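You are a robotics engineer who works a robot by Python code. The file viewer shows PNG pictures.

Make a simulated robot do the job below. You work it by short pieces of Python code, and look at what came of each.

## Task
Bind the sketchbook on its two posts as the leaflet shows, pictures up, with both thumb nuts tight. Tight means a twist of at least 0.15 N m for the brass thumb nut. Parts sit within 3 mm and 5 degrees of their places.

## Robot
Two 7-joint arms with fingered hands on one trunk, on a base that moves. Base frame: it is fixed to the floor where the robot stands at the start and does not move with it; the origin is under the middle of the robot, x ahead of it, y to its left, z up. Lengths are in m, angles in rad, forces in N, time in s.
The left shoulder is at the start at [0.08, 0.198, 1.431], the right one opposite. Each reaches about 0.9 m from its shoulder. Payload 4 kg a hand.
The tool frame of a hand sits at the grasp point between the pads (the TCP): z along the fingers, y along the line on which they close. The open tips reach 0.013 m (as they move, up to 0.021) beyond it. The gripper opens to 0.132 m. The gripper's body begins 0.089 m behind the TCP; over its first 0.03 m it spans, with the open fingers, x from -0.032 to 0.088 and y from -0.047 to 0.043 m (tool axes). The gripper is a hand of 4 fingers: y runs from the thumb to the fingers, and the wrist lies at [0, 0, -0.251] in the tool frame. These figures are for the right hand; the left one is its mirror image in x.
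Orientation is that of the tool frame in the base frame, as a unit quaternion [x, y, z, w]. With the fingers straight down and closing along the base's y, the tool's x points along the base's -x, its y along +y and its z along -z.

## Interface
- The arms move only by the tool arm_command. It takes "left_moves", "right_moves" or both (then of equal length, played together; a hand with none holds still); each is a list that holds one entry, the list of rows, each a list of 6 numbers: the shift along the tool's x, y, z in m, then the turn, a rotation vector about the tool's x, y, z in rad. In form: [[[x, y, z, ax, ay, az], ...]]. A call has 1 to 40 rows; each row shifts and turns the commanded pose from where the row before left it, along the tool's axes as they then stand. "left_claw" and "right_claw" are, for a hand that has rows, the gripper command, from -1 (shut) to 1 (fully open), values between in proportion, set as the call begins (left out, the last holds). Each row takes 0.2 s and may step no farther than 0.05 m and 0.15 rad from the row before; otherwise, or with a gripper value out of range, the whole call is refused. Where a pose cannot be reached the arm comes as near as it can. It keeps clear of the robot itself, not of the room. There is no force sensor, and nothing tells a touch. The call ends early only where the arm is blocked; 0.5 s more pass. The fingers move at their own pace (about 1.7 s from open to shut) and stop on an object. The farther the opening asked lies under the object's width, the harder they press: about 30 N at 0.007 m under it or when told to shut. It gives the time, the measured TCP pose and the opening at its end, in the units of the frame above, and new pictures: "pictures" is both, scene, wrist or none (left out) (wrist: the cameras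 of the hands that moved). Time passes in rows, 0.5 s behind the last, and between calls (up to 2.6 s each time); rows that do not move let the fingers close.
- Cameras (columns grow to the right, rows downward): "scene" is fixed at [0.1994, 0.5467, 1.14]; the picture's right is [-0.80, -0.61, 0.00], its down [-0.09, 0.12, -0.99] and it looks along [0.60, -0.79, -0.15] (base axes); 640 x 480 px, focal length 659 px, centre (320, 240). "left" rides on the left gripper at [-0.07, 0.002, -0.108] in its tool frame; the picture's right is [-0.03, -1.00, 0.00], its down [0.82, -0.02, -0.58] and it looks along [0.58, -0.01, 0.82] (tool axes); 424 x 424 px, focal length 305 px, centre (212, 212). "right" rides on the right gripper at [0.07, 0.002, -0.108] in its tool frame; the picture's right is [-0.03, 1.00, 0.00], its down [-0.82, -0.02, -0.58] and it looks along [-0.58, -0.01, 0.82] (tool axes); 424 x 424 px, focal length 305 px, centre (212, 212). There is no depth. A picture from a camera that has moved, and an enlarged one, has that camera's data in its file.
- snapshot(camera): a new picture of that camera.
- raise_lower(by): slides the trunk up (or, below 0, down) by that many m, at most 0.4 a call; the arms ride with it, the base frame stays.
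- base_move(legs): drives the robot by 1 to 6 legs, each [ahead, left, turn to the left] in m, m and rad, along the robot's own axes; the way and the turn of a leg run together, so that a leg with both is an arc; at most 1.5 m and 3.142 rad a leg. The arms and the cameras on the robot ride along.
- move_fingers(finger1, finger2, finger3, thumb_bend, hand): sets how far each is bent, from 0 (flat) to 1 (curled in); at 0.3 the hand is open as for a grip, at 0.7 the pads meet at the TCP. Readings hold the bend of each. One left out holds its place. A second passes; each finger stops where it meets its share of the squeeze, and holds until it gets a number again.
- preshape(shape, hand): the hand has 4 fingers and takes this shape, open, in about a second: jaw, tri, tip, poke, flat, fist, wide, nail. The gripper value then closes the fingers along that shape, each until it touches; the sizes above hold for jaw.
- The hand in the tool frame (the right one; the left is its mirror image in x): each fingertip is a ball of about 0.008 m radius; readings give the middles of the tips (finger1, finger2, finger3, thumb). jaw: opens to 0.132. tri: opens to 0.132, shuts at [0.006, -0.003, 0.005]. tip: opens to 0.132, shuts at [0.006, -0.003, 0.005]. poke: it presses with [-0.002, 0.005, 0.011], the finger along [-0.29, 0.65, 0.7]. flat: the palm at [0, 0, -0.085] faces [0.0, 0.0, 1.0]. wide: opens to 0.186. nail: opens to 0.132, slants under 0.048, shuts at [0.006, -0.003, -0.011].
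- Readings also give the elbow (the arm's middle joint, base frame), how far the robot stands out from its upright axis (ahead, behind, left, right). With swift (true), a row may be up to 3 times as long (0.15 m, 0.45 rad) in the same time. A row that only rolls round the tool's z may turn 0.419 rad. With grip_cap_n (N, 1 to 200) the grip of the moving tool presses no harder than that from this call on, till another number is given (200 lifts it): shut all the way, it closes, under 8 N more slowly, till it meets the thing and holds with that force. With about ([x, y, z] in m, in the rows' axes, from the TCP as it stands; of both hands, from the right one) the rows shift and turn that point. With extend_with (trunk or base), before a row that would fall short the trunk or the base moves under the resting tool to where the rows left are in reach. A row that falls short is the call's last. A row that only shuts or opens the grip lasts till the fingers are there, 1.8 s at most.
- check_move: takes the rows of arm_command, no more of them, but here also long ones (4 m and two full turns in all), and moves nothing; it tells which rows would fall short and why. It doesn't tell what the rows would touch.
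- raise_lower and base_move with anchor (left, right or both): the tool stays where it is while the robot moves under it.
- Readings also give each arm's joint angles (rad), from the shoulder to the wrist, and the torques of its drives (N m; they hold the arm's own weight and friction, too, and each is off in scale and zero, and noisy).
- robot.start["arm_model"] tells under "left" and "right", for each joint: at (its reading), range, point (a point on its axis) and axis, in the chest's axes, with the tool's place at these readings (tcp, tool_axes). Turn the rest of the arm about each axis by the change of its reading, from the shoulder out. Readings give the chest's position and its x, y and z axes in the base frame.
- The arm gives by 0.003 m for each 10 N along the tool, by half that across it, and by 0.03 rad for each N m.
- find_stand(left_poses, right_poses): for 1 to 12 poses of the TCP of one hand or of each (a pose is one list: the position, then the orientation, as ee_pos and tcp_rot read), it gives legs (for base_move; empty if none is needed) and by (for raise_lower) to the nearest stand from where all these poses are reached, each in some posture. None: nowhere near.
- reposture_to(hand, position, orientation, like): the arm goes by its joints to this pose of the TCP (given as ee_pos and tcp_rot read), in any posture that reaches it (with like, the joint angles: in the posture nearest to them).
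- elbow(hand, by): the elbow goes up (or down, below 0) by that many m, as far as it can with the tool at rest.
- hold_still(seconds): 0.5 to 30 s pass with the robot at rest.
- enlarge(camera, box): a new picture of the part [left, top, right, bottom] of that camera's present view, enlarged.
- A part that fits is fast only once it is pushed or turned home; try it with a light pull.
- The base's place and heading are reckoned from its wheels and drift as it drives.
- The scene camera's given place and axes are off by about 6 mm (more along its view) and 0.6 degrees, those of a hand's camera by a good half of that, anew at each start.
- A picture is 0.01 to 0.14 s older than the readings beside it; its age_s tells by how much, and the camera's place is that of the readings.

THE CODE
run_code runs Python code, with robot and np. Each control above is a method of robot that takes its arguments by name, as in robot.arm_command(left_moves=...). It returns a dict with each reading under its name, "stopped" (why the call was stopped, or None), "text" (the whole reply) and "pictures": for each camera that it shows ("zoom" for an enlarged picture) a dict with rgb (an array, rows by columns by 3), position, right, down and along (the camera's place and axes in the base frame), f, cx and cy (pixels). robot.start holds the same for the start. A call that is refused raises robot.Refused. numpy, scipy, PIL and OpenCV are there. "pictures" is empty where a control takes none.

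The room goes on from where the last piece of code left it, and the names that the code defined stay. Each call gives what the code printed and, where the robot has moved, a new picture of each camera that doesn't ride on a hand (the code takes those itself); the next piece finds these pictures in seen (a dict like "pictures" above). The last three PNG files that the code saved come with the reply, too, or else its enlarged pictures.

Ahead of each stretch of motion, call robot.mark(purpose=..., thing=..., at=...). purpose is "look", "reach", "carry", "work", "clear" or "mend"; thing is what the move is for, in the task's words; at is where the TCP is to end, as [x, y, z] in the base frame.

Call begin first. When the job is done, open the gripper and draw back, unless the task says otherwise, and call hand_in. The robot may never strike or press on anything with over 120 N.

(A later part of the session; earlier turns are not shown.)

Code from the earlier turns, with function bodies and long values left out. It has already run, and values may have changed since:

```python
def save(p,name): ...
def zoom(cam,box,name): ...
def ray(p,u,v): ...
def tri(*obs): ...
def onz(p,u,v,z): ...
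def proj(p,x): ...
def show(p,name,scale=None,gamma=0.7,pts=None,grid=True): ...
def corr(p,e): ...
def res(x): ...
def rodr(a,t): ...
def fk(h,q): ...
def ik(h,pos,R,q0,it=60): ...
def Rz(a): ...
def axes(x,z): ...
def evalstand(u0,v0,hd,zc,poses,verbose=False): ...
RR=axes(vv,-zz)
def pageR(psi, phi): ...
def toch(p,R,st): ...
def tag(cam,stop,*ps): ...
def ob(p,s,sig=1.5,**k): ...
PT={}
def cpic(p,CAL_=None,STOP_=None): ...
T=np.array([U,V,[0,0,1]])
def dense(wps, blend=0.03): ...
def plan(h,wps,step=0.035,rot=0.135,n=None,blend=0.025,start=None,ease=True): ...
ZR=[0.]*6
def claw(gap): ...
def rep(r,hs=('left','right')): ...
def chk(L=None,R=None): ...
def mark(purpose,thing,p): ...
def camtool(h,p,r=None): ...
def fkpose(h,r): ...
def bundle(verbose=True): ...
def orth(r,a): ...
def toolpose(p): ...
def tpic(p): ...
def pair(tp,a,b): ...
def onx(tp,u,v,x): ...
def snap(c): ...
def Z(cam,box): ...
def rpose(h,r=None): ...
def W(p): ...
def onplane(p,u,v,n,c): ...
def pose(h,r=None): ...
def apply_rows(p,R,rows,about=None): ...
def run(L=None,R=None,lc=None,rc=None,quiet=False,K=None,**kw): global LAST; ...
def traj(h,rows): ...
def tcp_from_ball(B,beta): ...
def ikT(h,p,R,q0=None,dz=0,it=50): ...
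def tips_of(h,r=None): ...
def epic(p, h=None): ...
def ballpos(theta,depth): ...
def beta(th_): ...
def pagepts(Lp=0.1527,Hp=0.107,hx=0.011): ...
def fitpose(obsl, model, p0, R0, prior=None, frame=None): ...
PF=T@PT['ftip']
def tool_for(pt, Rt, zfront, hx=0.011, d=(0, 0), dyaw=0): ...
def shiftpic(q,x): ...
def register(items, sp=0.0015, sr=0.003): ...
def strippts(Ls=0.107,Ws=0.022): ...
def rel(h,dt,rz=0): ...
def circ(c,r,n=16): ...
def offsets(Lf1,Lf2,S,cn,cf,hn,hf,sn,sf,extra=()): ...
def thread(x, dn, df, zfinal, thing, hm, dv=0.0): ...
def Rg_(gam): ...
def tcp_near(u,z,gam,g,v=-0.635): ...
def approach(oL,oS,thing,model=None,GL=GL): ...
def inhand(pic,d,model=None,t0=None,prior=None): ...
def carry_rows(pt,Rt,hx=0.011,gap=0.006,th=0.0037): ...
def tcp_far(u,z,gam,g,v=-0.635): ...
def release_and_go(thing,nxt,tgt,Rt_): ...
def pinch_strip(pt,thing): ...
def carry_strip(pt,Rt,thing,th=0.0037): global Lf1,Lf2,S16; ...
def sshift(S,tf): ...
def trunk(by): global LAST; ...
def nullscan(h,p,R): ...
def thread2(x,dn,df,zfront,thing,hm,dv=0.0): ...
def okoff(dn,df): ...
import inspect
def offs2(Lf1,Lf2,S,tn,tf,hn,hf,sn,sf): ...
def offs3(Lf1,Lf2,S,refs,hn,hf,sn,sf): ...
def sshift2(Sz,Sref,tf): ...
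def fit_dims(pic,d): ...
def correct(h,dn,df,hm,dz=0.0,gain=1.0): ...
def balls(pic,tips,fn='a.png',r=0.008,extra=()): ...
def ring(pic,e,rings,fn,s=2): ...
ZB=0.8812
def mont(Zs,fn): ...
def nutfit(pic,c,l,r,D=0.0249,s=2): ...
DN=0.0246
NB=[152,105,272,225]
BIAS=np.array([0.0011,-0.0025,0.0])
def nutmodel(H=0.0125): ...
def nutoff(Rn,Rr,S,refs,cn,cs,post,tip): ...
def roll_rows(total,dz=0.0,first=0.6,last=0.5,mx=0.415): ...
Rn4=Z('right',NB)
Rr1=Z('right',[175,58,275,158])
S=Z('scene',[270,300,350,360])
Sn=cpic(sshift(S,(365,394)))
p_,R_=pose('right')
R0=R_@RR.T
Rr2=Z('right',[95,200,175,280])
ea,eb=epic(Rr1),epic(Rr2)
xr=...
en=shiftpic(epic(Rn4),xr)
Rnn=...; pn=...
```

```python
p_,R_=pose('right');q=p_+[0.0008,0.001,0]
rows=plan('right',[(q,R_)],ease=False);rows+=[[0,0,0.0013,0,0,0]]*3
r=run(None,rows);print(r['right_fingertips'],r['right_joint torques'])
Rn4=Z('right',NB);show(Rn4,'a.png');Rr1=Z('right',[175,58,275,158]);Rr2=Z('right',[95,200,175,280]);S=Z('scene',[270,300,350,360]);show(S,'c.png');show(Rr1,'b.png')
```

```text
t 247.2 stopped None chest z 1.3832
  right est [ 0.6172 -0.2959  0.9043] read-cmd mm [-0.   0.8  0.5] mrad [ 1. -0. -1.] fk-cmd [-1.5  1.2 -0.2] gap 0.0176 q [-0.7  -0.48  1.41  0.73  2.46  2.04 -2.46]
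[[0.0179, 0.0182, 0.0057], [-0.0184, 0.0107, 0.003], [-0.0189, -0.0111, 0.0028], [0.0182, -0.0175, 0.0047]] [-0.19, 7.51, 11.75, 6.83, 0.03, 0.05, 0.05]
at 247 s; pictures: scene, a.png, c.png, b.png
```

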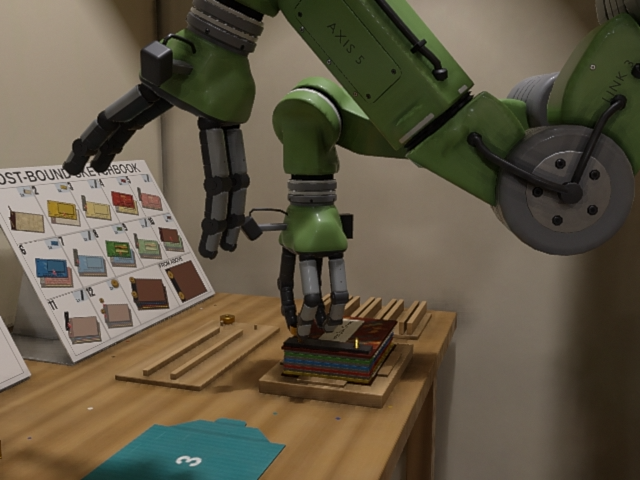

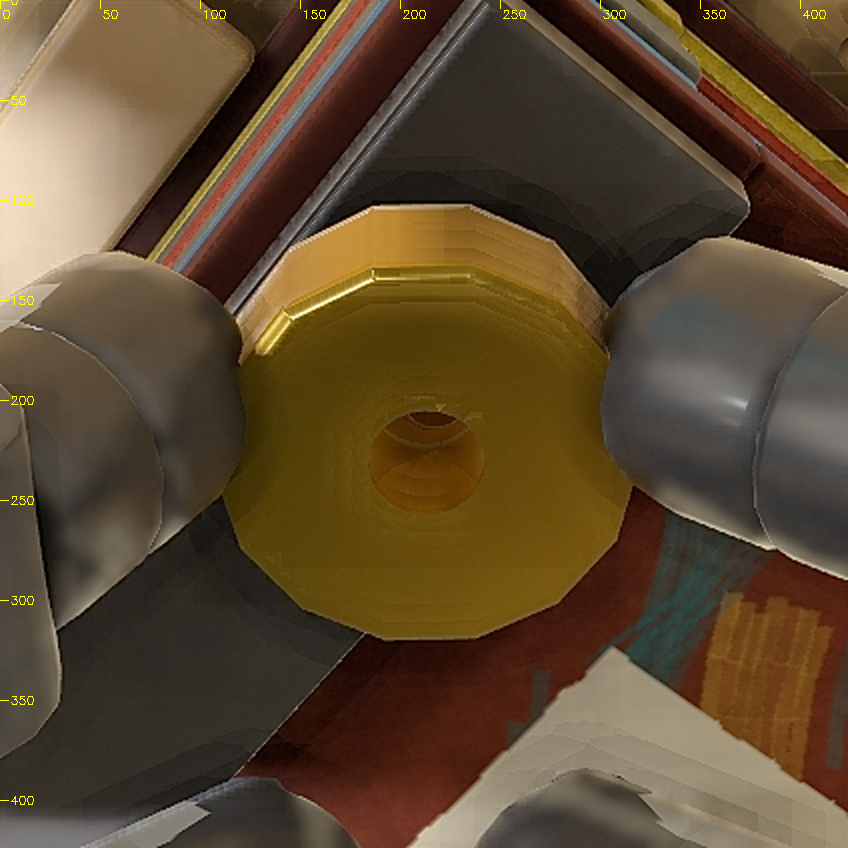

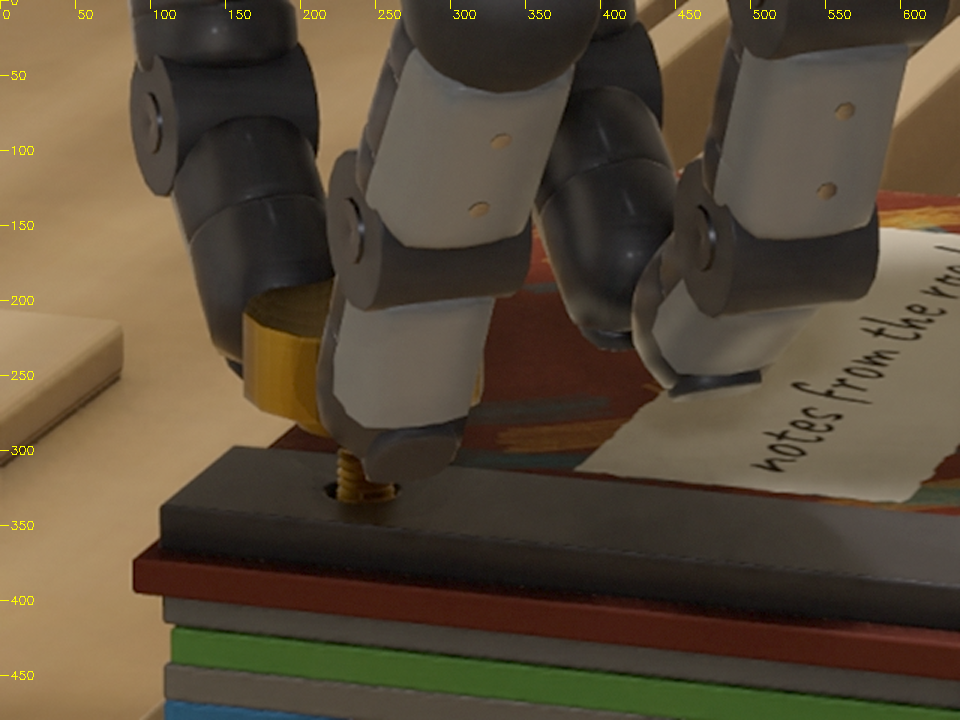

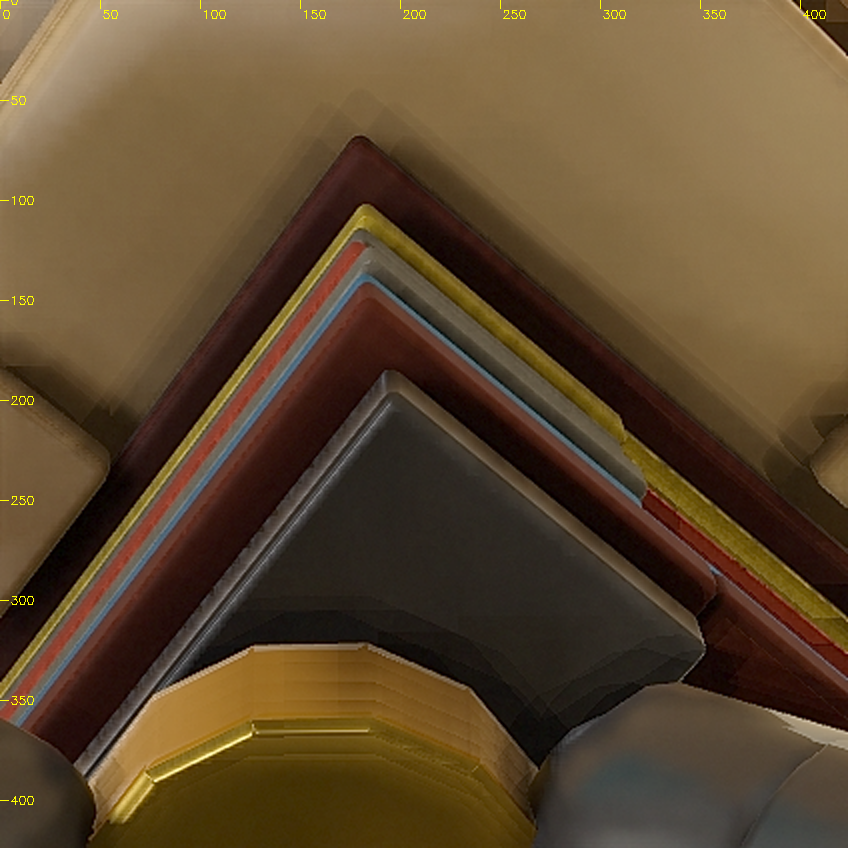

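```python
AB=[0.0147,0.0006,0]
rows=roll_rows(5.55,0.002,first=0.6,last=0.6,mx=0.148);print(len(rows))
c=robot.check_move(right_moves=[rows],about=AB);print(c['text'][:200])
if 'every row is in reach' in c['text']:
    mark('work','first brass thumb nut',PF+[0,-0.015,0.010])
    r=run(None,rows,about=AB);print(r.get("right joints allow a turn about the tool's z of"),r['right_fingertips'],r['right_joint torques'])
    Rn4=Z('right',NB);show(Rn4,'a.png');Rn5=snap('right');show(Rn5,'b.png');S=Z('scene',[270,300,350,360]);show(S,'c.png')
```

```text
39
every row is in reach
right fingertips at the last pose, as now bent (base frame): [[0.704, -0.062, 0.895], [0.703, -0.099, 0.897], [0.682, -0.103, 0.897], [0.669, -0.069, 0.895]]
t 255.5 stopped None chest z 1.3838
  right est [ 0.6264 -0.3004  0.9021] read-cmd mm [ 0.9  3.7 -1.1] mrad [-2. -3.  3.] fk-cmd [-1.   4.3 -0. ] gap 0.015 q [-0.68 -0.08  0.55  1.46  2.18  2.47  2.78]
[0.175, -6.109] [[0.0179, 0.015, 0.0039], [-0.0181, 0.0059, 0.0005], [-0.0182, -0.0072, 0.0009], [0.0188, -0.0132, 0.0041]] [1.8, 6.16, 7.6, 4.95, -0.9, 0.38, -0.01]
at 255 s; pictures: scene, a.png, b.png, c.png
```

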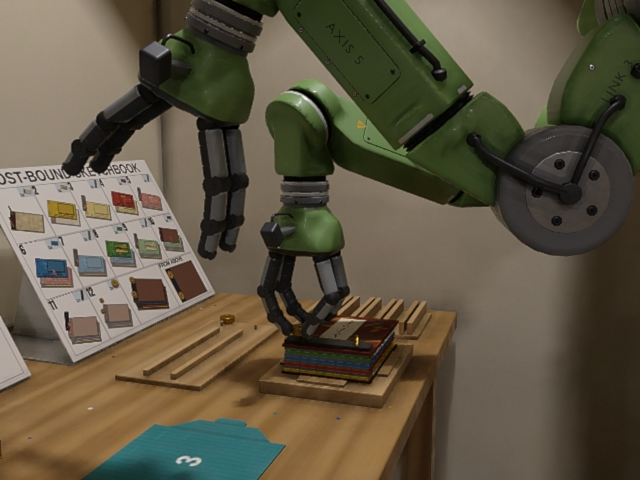

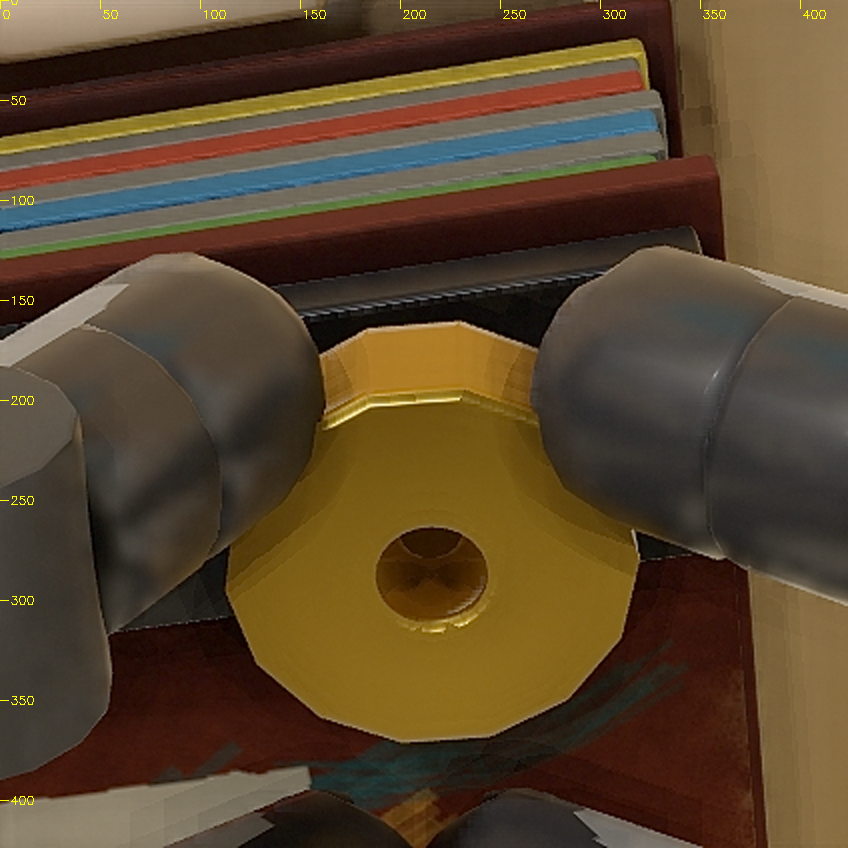

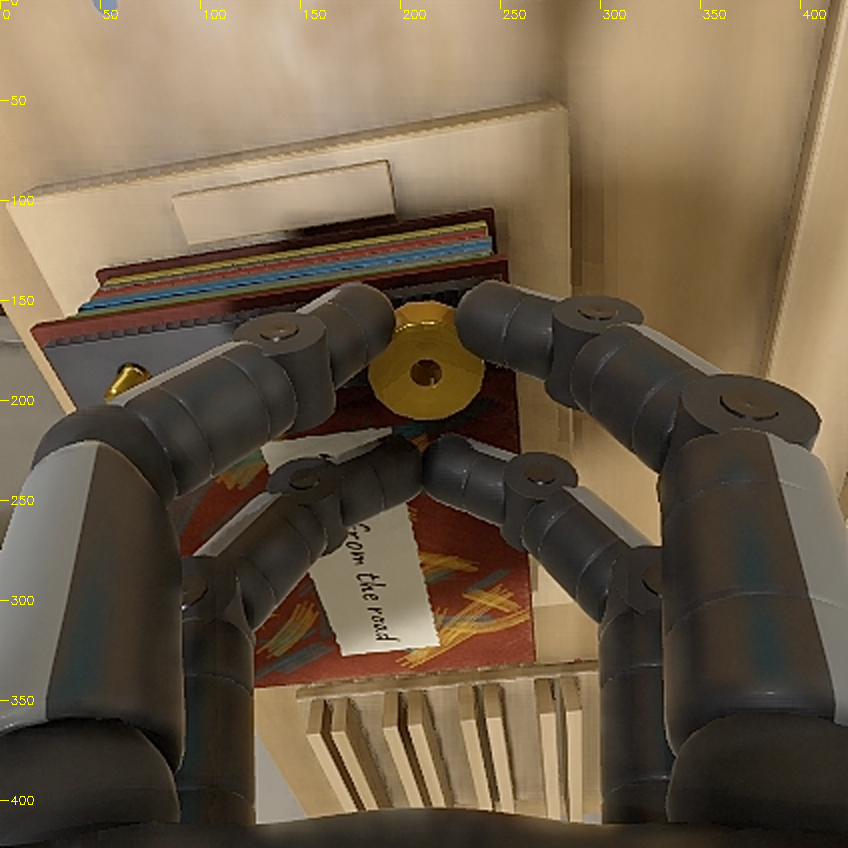

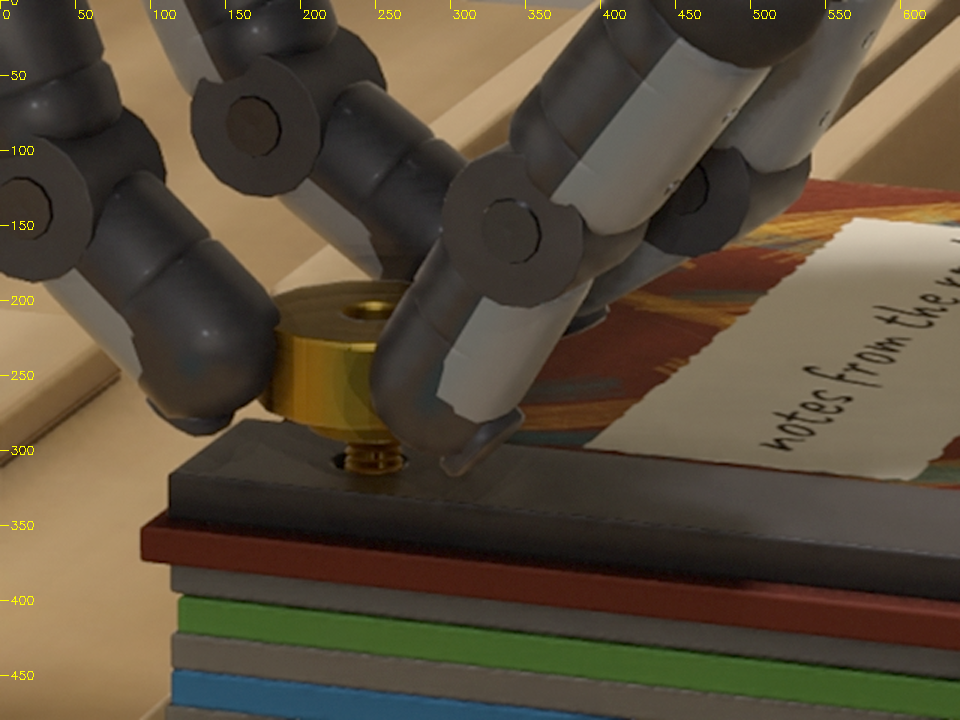

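```python
mark('mend','first brass thumb nut',pose('right')[0])
r=run(None,[ZR],rc=claw(0.036));print(r['right_fingertips'],r['right_bend'],r['right_joint torques'])
NB=[142,95,282,235]
Rn4=Z('right',NB);show(Rn4,'a.png');Rn5=snap('right');show(Rn5,'b.png');S=Z('scene',[270,305,390,395]);show(S,'c.png')
```

```text
t 257.0 stopped None chest z 1.3836
  right est [ 0.6264 -0.3004  0.9016] read-cmd mm [-0.4 -0.  -1.7] mrad [-0.  1.  2.] fk-cmd [-2.  -0.3 -0.5] gap 0.0354 q [-0.67 -0.08  0.55  1.46  2.18  2.47  2.78]
[[0.0176, 0.0257, 0.0048], [-0.0176, 0.0253, 0.0052], [-0.0182, -0.0249, 0.0052], [0.0178, -0.0252, 0.0062]] [0.59, 0.59, 0.59, 0.59] [0.14, 9.37, 9.61, 6.21, -0.11, 0.11, 0.01]
at 257 s; pictures: scene, a.png, b.png, c.png
```

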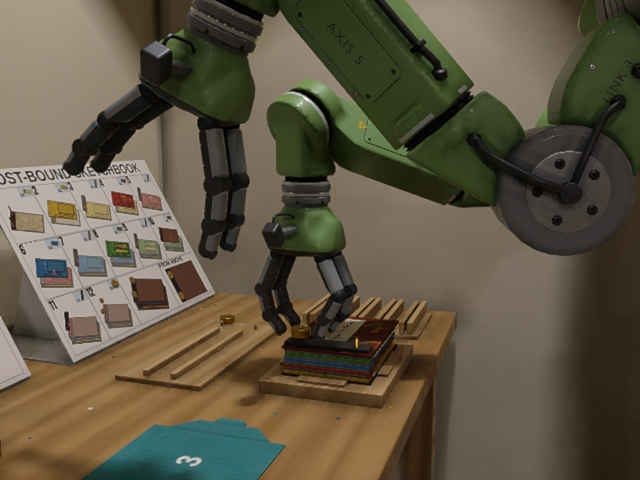

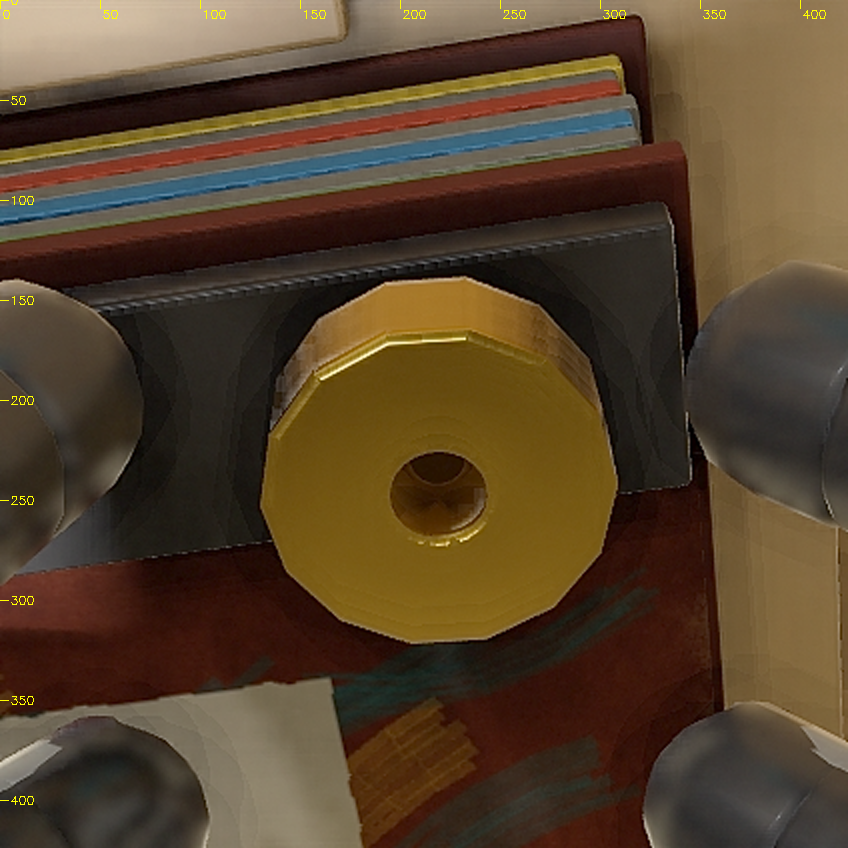

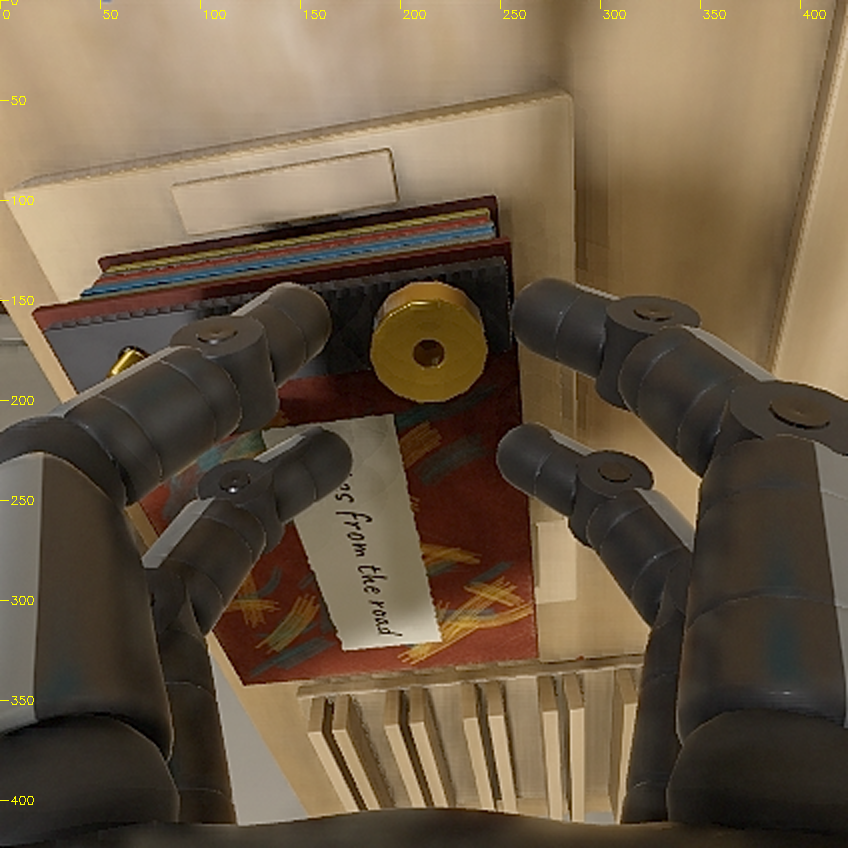

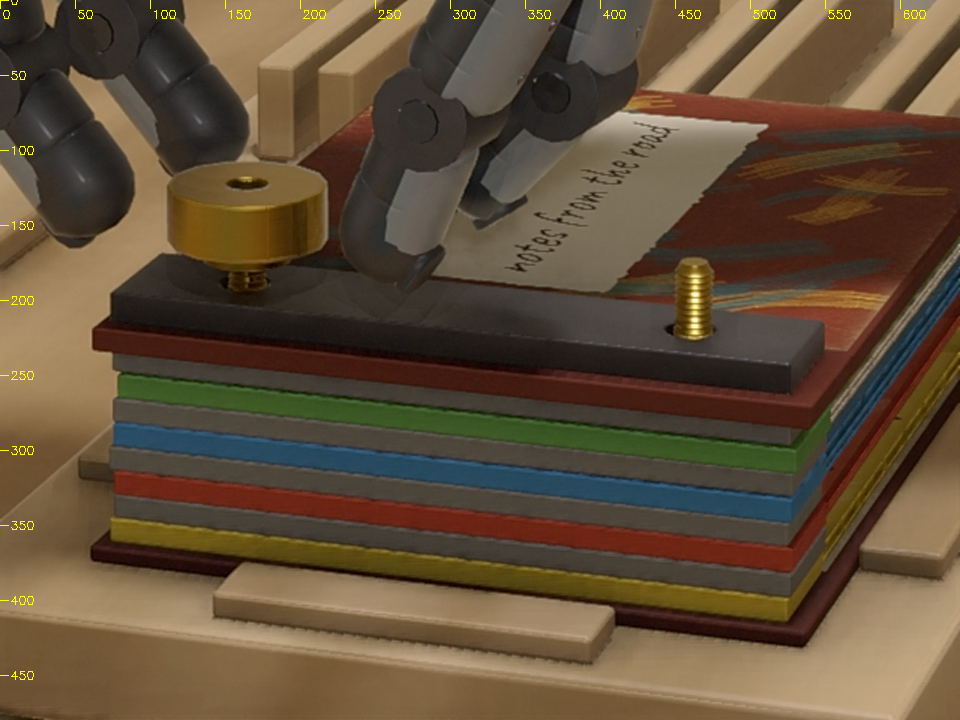

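```python
n1=nutfit(Rn4,(439,494),(260,501),(618,482),DN)
p_,R_=pose('right');print(p_+R_@n1,PF)
cS=cpic(S)
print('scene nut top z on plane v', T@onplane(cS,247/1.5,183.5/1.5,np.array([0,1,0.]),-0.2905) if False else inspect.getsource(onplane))
def on_v(pic,uv,v,s=1.5):
    o,d=ray(pic,uv[0]/s,uv[1]/s);o,d=T@o,T@d;return o+d*(v-o[1])/d[1]
vv=-0.2905
print('nut top',on_v(cS,(247,183.5),vv),'bar hole',on_v(cS,(246,284),vv),'near tip',on_v(cS,(694,262),-0.2903))
th=p_+BIAS+R_@np.array([0.018,-0.0252,0.005]);print('thumb ball',th,'nail',on_v(cS,(402,291),th[1]+0.002),'ball bottom',on_v(cS,(390,281),th[1]))
f1=p_+BIAS+R_@np.array([0.018,0.0252,0.005]);print('f1 ball',f1,'nail',on_v(cS,(78,248),f1[1]+0.002))
```

```text
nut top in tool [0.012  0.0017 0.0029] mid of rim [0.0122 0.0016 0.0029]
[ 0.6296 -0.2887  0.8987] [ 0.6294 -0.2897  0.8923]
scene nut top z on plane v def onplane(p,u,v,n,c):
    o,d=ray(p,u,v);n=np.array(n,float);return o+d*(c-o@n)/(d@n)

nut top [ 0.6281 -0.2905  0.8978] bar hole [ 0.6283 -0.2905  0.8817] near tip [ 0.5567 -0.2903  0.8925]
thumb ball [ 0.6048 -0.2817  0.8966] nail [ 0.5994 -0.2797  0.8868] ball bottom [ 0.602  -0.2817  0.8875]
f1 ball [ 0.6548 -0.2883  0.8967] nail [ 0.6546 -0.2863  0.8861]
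at 257 s; pictures: none, as the robot has not moved
```

```python
rows=[[0.006,0.0007,0.001,0,0,0],[0.0054,0.0007,0.0012,0,0,0]]+roll_rows(-5.2,0,first=0.7,last=0.6)
c=chk(None,rows);print(len(rows))
if 'every row is in reach' in c['text']:
    mark('work','first brass thumb nut',PF+[0,0,0.007])
    r=run(None,rows);print(r.get("right joints allow a turn about the tool's z of"),r['right_joint torques'])
    NB=[142,125,282,265]
    Rn4=Z('right',NB);show(Rn4,'a.png');S=Z('scene',[270,305,390,395]);show(S,'c.png')
```

```text
every row is in reach
right fingertips at the last pose, as now bent (base frame): [[0.719, -0.081, 0.893], [0.691, -0.103, 0.893], [0.659, -0.064, 0.893], [0.686, -0.041, 0.892]]
16
t 260.6 stopped None chest z 1.3836
  right est [ 0.6294 -0.2891  0.8989] read-cmd mm [ 0.6  0.6 -2.2] mrad [-1.  2.  2.] fk-cmd [-1.5  0.6 -0.2] gap 0.0351 q [-0.7  -0.34  1.18  0.88  2.41  2.13 -2.17]
[5.411, -0.873] [0.11, 8.27, 10.95, 6.46, -0.08, 0.02, 0.04]
at 261 s; pictures: scene, a.png, c.png
```

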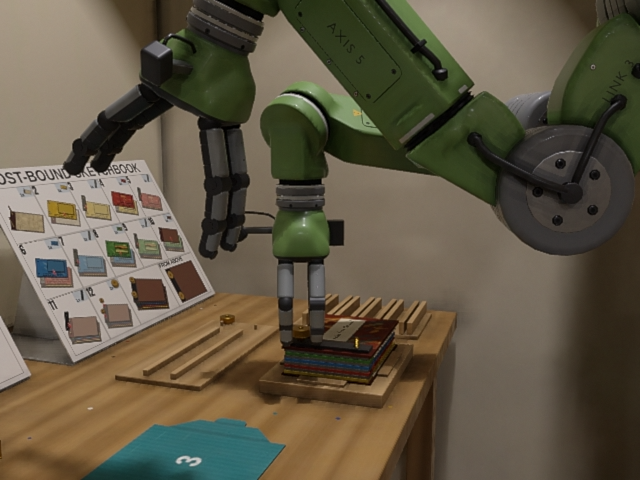

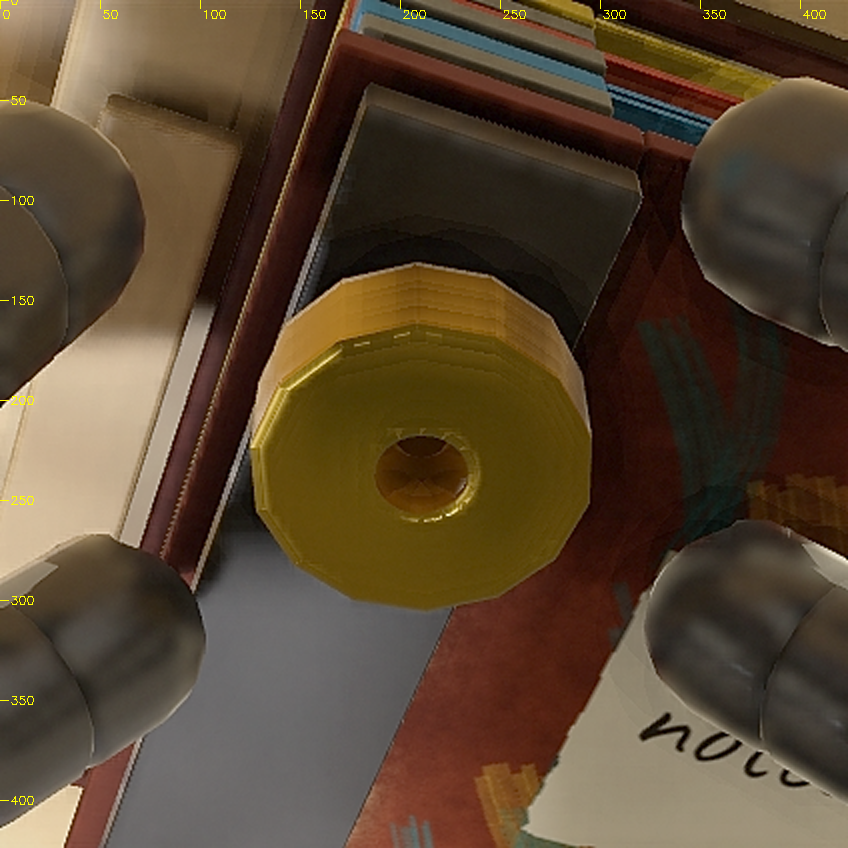

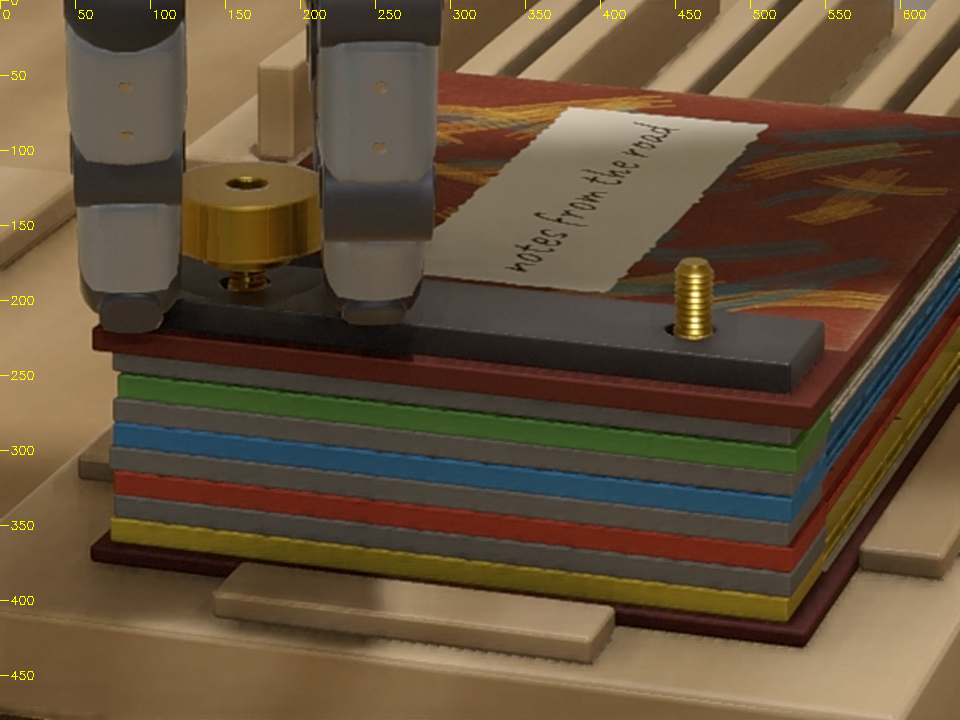

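```python
n1=nutfit(Rn4,(421,476),(251,470),(591,468),0.0243)
if np.abs(n1[:2]).max()<0.0015:
    r=run(None,[ZR],rc=-1,grip_cap_n=10);print(r['right_fingertips'],r['right_bend'],r['right_joint torques'])
    Rn4=Z('right',NB);show(Rn4,'a.png');S=Z('scene',[270,305,390,395]);show(S,'c.png')
```

```text
nut top in tool [-0.0002  0.0001  0.001 ] mid of rim [0.0004 0.0001 0.001 ]
t 262.3 stopped None chest z 1.3836
  right est [ 0.6295 -0.289   0.8986] read-cmd mm [ 0.5  0.6 -1.3] mrad [-1.  4.  2.] fk-cmd [-2.2  0.5 -0.3] gap 0.0 q [-0.7  -0.34  1.18  0.88  2.41  2.13 -2.17]
[[0.018, 0.0084, 0.0057], [-0.0182, 0.0061, 0.0056], [-0.0182, -0.0057, 0.0051], [0.0176, -0.0035, 0.0045]] [0.7, 0.71, 0.71, 0.7] [0.3, 8.92, 11.36, 6.66, -0.1, -0.03, 0.06]
at 262 s; pictures: scene, a.png, c.png
```

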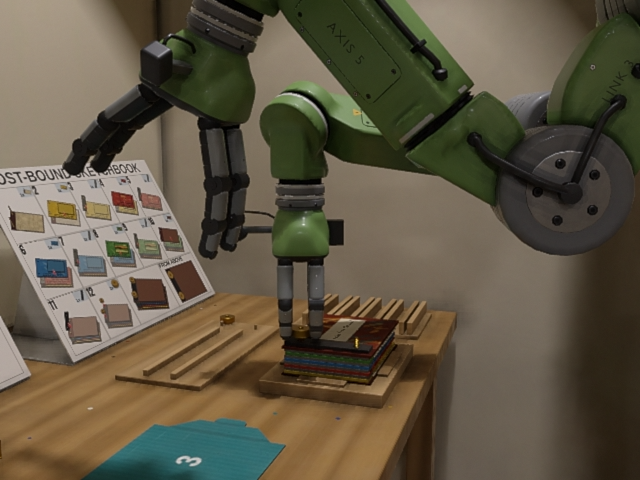

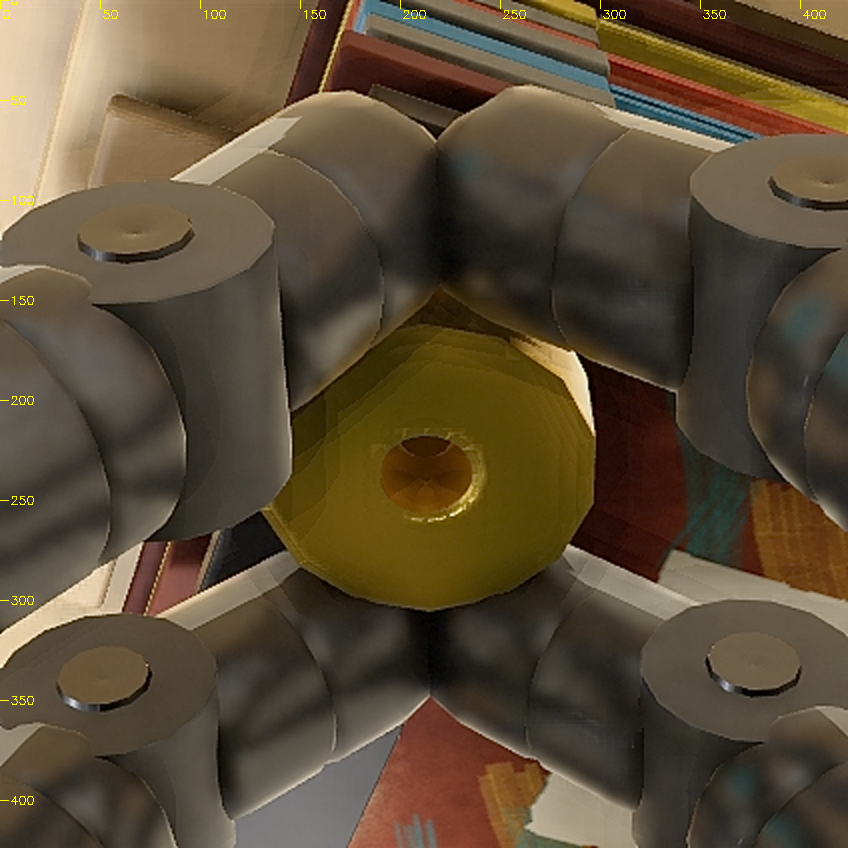

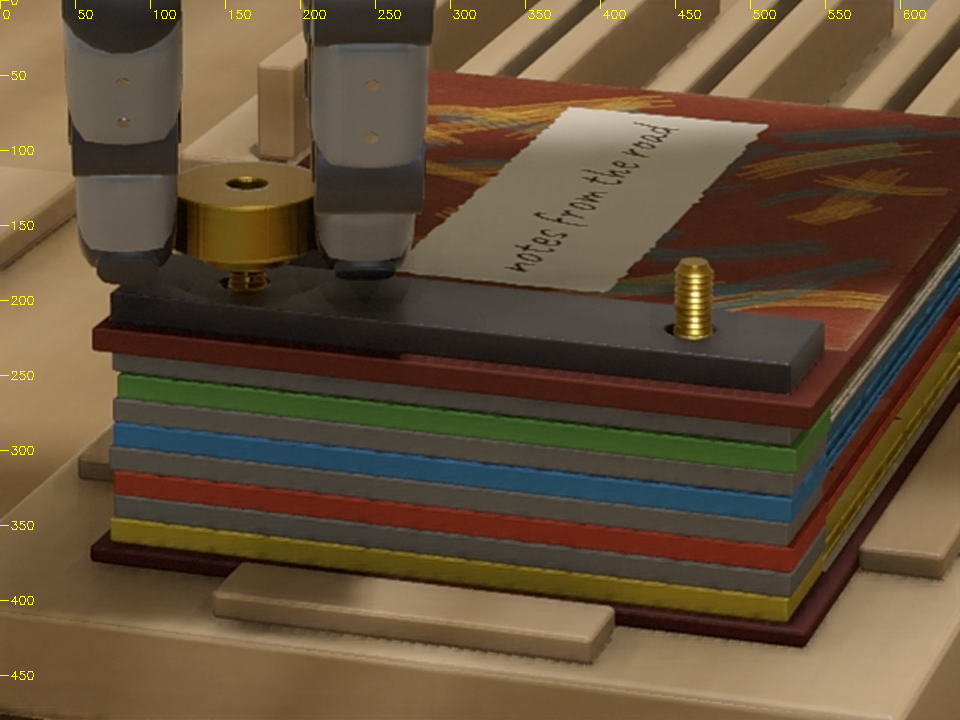

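```python
rows=roll_rows(5.2,0,first=0.6,last=0.6)
r=run(None,rows);print(r.get("right joints allow a turn about the tool's z of"),r['right_fingertips'],r['right_joint torques'])
Rn4=Z('right',NB);show(Rn4,'a.png');S=Z('scene',[270,305,390,395]);show(S,'c.png')
```

```text
t 265.7 stopped None chest z 1.3836
  right est [ 0.6296 -0.289   0.8983] read-cmd mm [ 0.3 -0.2 -1.2] mrad [-4. -1.  3.] fk-cmd [-2.7 -0.7 -0.5] gap 0.0 q [-0.7   0.01  0.4   1.52  2.16  2.5   2.78]
[0.175, -6.109] [[0.0184, 0.0045, 0.0043], [-0.0178, 0.005, 0.0049], [-0.0182, -0.0024, 0.0042], [0.0183, -0.0027, 0.0053]] [0.17, 10.06, 9.55, 6.21, -0.23, 0.1, 0.04]
at 266 s; pictures: scene, a.png, c.png
```

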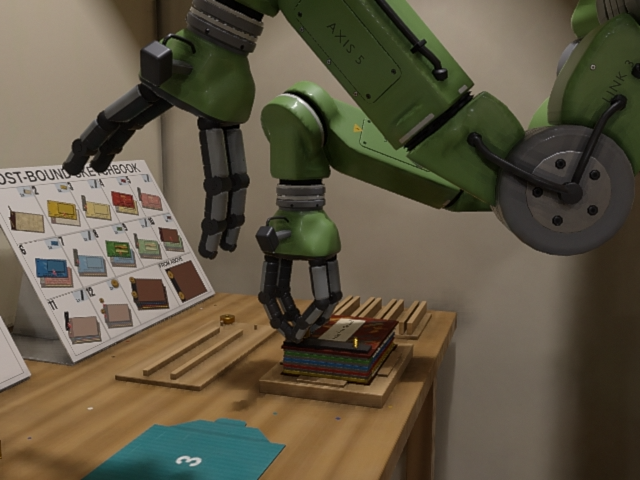

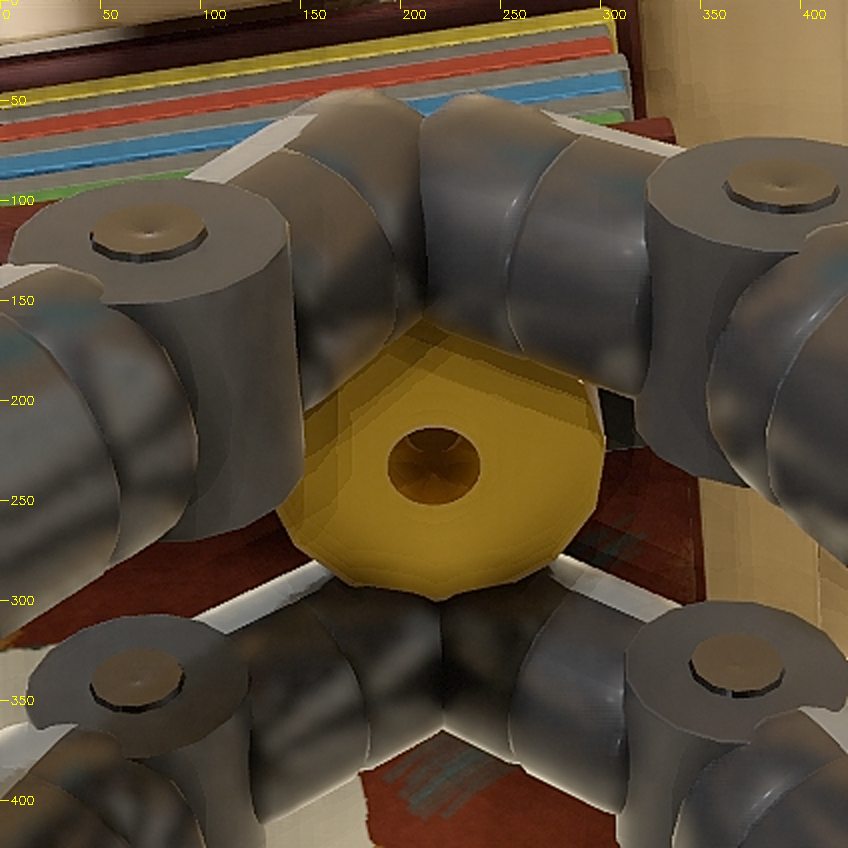

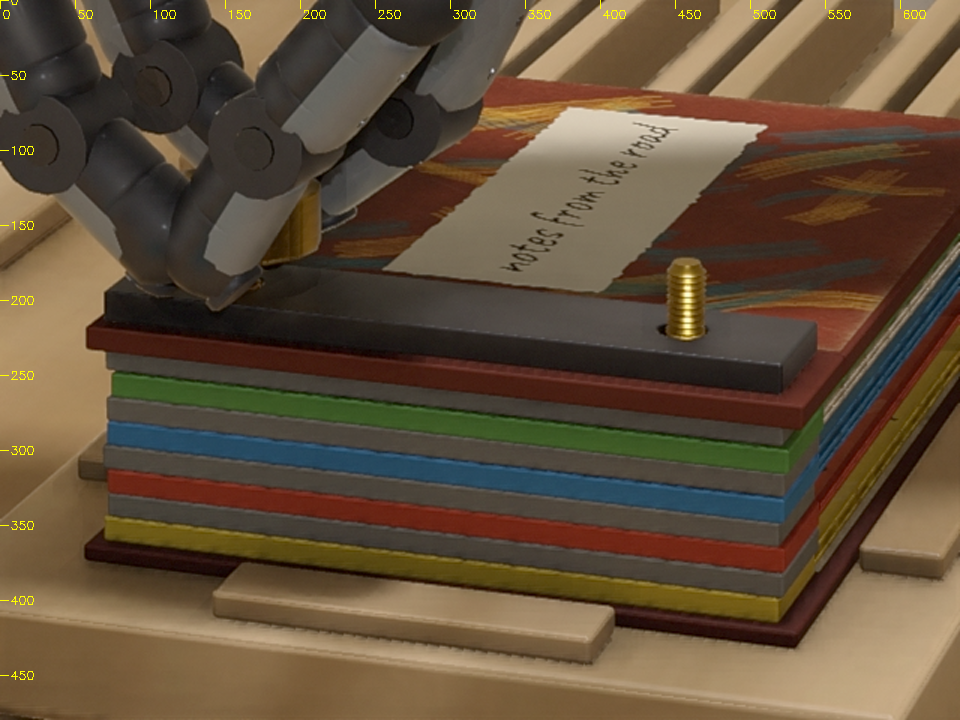

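```python
r=run(None,[ZR],rc=claw(0.024));print(r['right_fingertips'],r['right_bend'],r['right_joint torques'])
Rn4=Z('right',NB);show(Rn4,'a.png');S=Z('scene',[270,305,390,395]);show(S,'c.png')
```

```text
t 266.6 stopped None chest z 1.3836
  right est [ 0.6294 -0.2895  0.8983] read-cmd mm [-0.7 -1.8  0.2] mrad [-3. -1. -0.] fk-cmd [-2.7 -1.6 -0. ] gap 0.025 q [-0.7   0.01  0.4   1.52  2.16  2.5   2.78]
[[0.0184, 0.0203, 0.0052], [-0.018, 0.0192, 0.0055], [-0.0182, -0.0184, 0.0055], [0.0179, -0.0202, 0.0048]] [0.63, 0.63, 0.63, 0.62] [0.13, 10.15, 9.41, 5.98, -0.15, 0.16, -0.01]
at 267 s; pictures: scene, a.png, c.png
```

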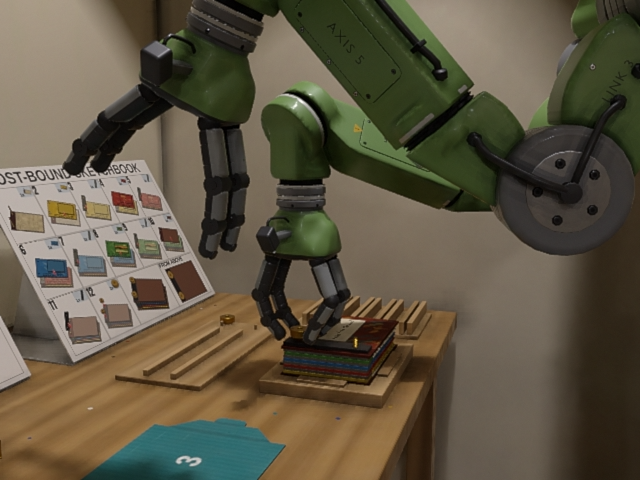

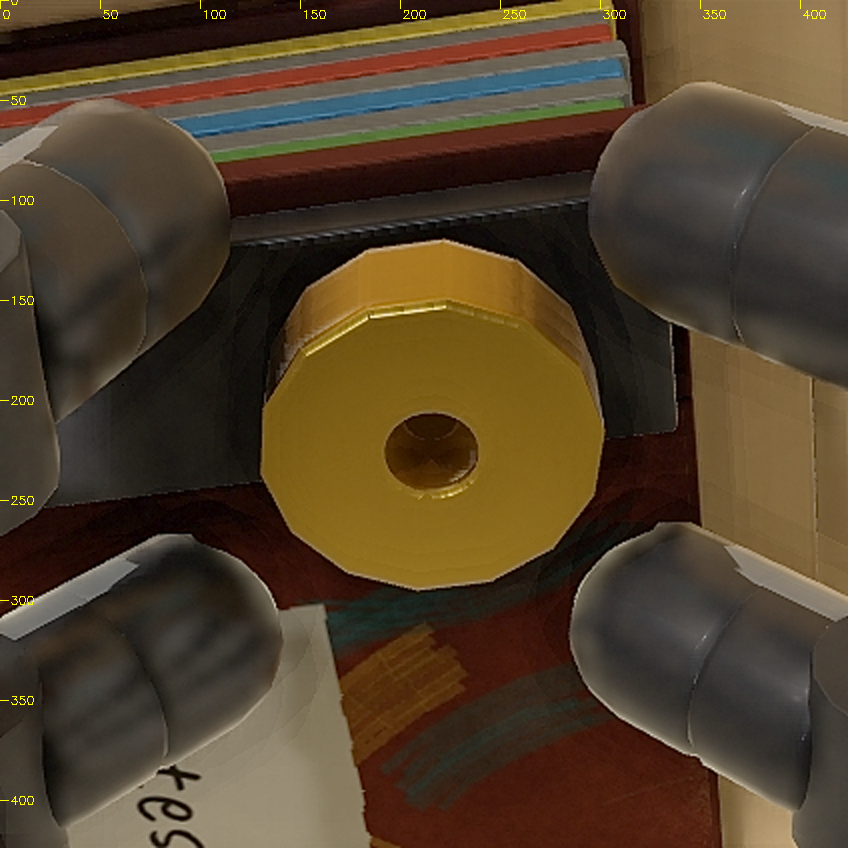

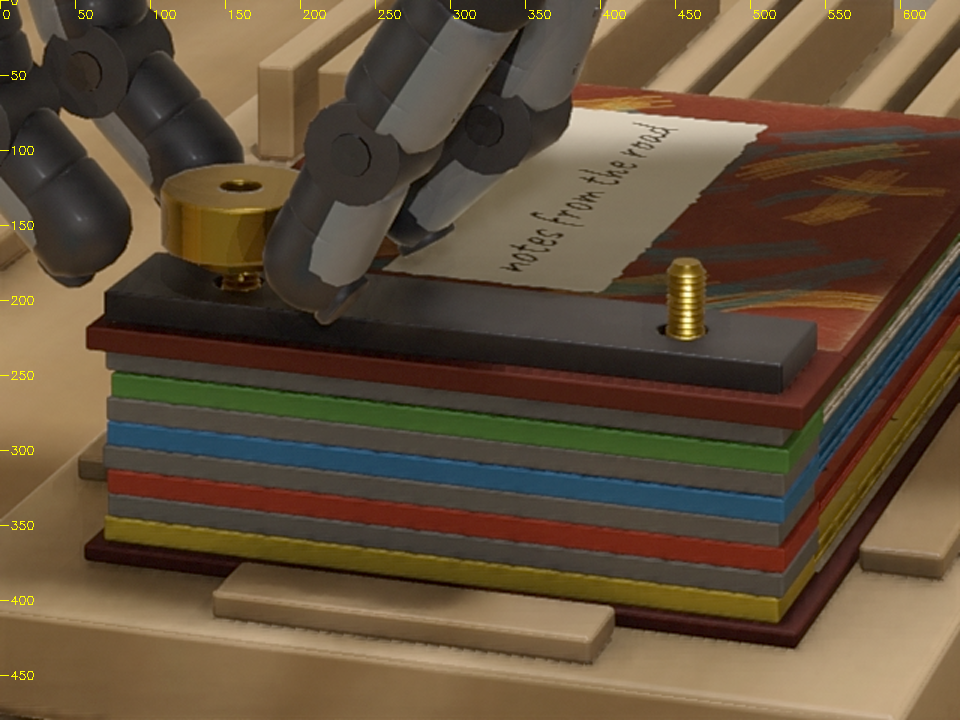

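```python
SB_=[282,320,322,350]
S0=Z('scene',SB_);show(S0,'b.png')
n1=nutfit(Rn4,(432,451),(261,455),(604,445),0.0244)
def back(total,shift=(0,0,0),gap=0.019,wait=True):
    rows=([ZR] if wait else [])
    if np.linalg.norm(shift)>0:
        p_,R_=pose('right');rows+=[list(map(float,R_.T@np.array(shift)))+[0,0,0]]
    rows+=roll_rows(-total,0,first=0.7,last=0.6)
    return run(None,rows,rc=claw(gap))
r=back(5.8,(0,0.0003,-0.0004),wait=False);print(r.get("right joints allow a turn about the tool's z of"))
Rn4=Z('right',NB);show(Rn4,'a.png');S1=Z('scene',SB_);show(S1,'c.png')
```

```text
nut top in tool [0.0018 0.0009 0.0012] mid of rim [0.0019 0.0009 0.0012]
t 270.5 stopped None chest z 1.3889
  right est [ 0.6292 -0.289   0.898 ] read-cmd mm [-0.7  0.5  0.4] mrad [ 0.  3. -1.] fk-cmd [-2.8  0.   1.2] gap 0.018 q [-0.7  -0.32  1.14  0.9   2.41  2.13 -2.77]
[5.934, -0.349]
at 271 s; pictures: scene, b.png, a.png, c.png
```

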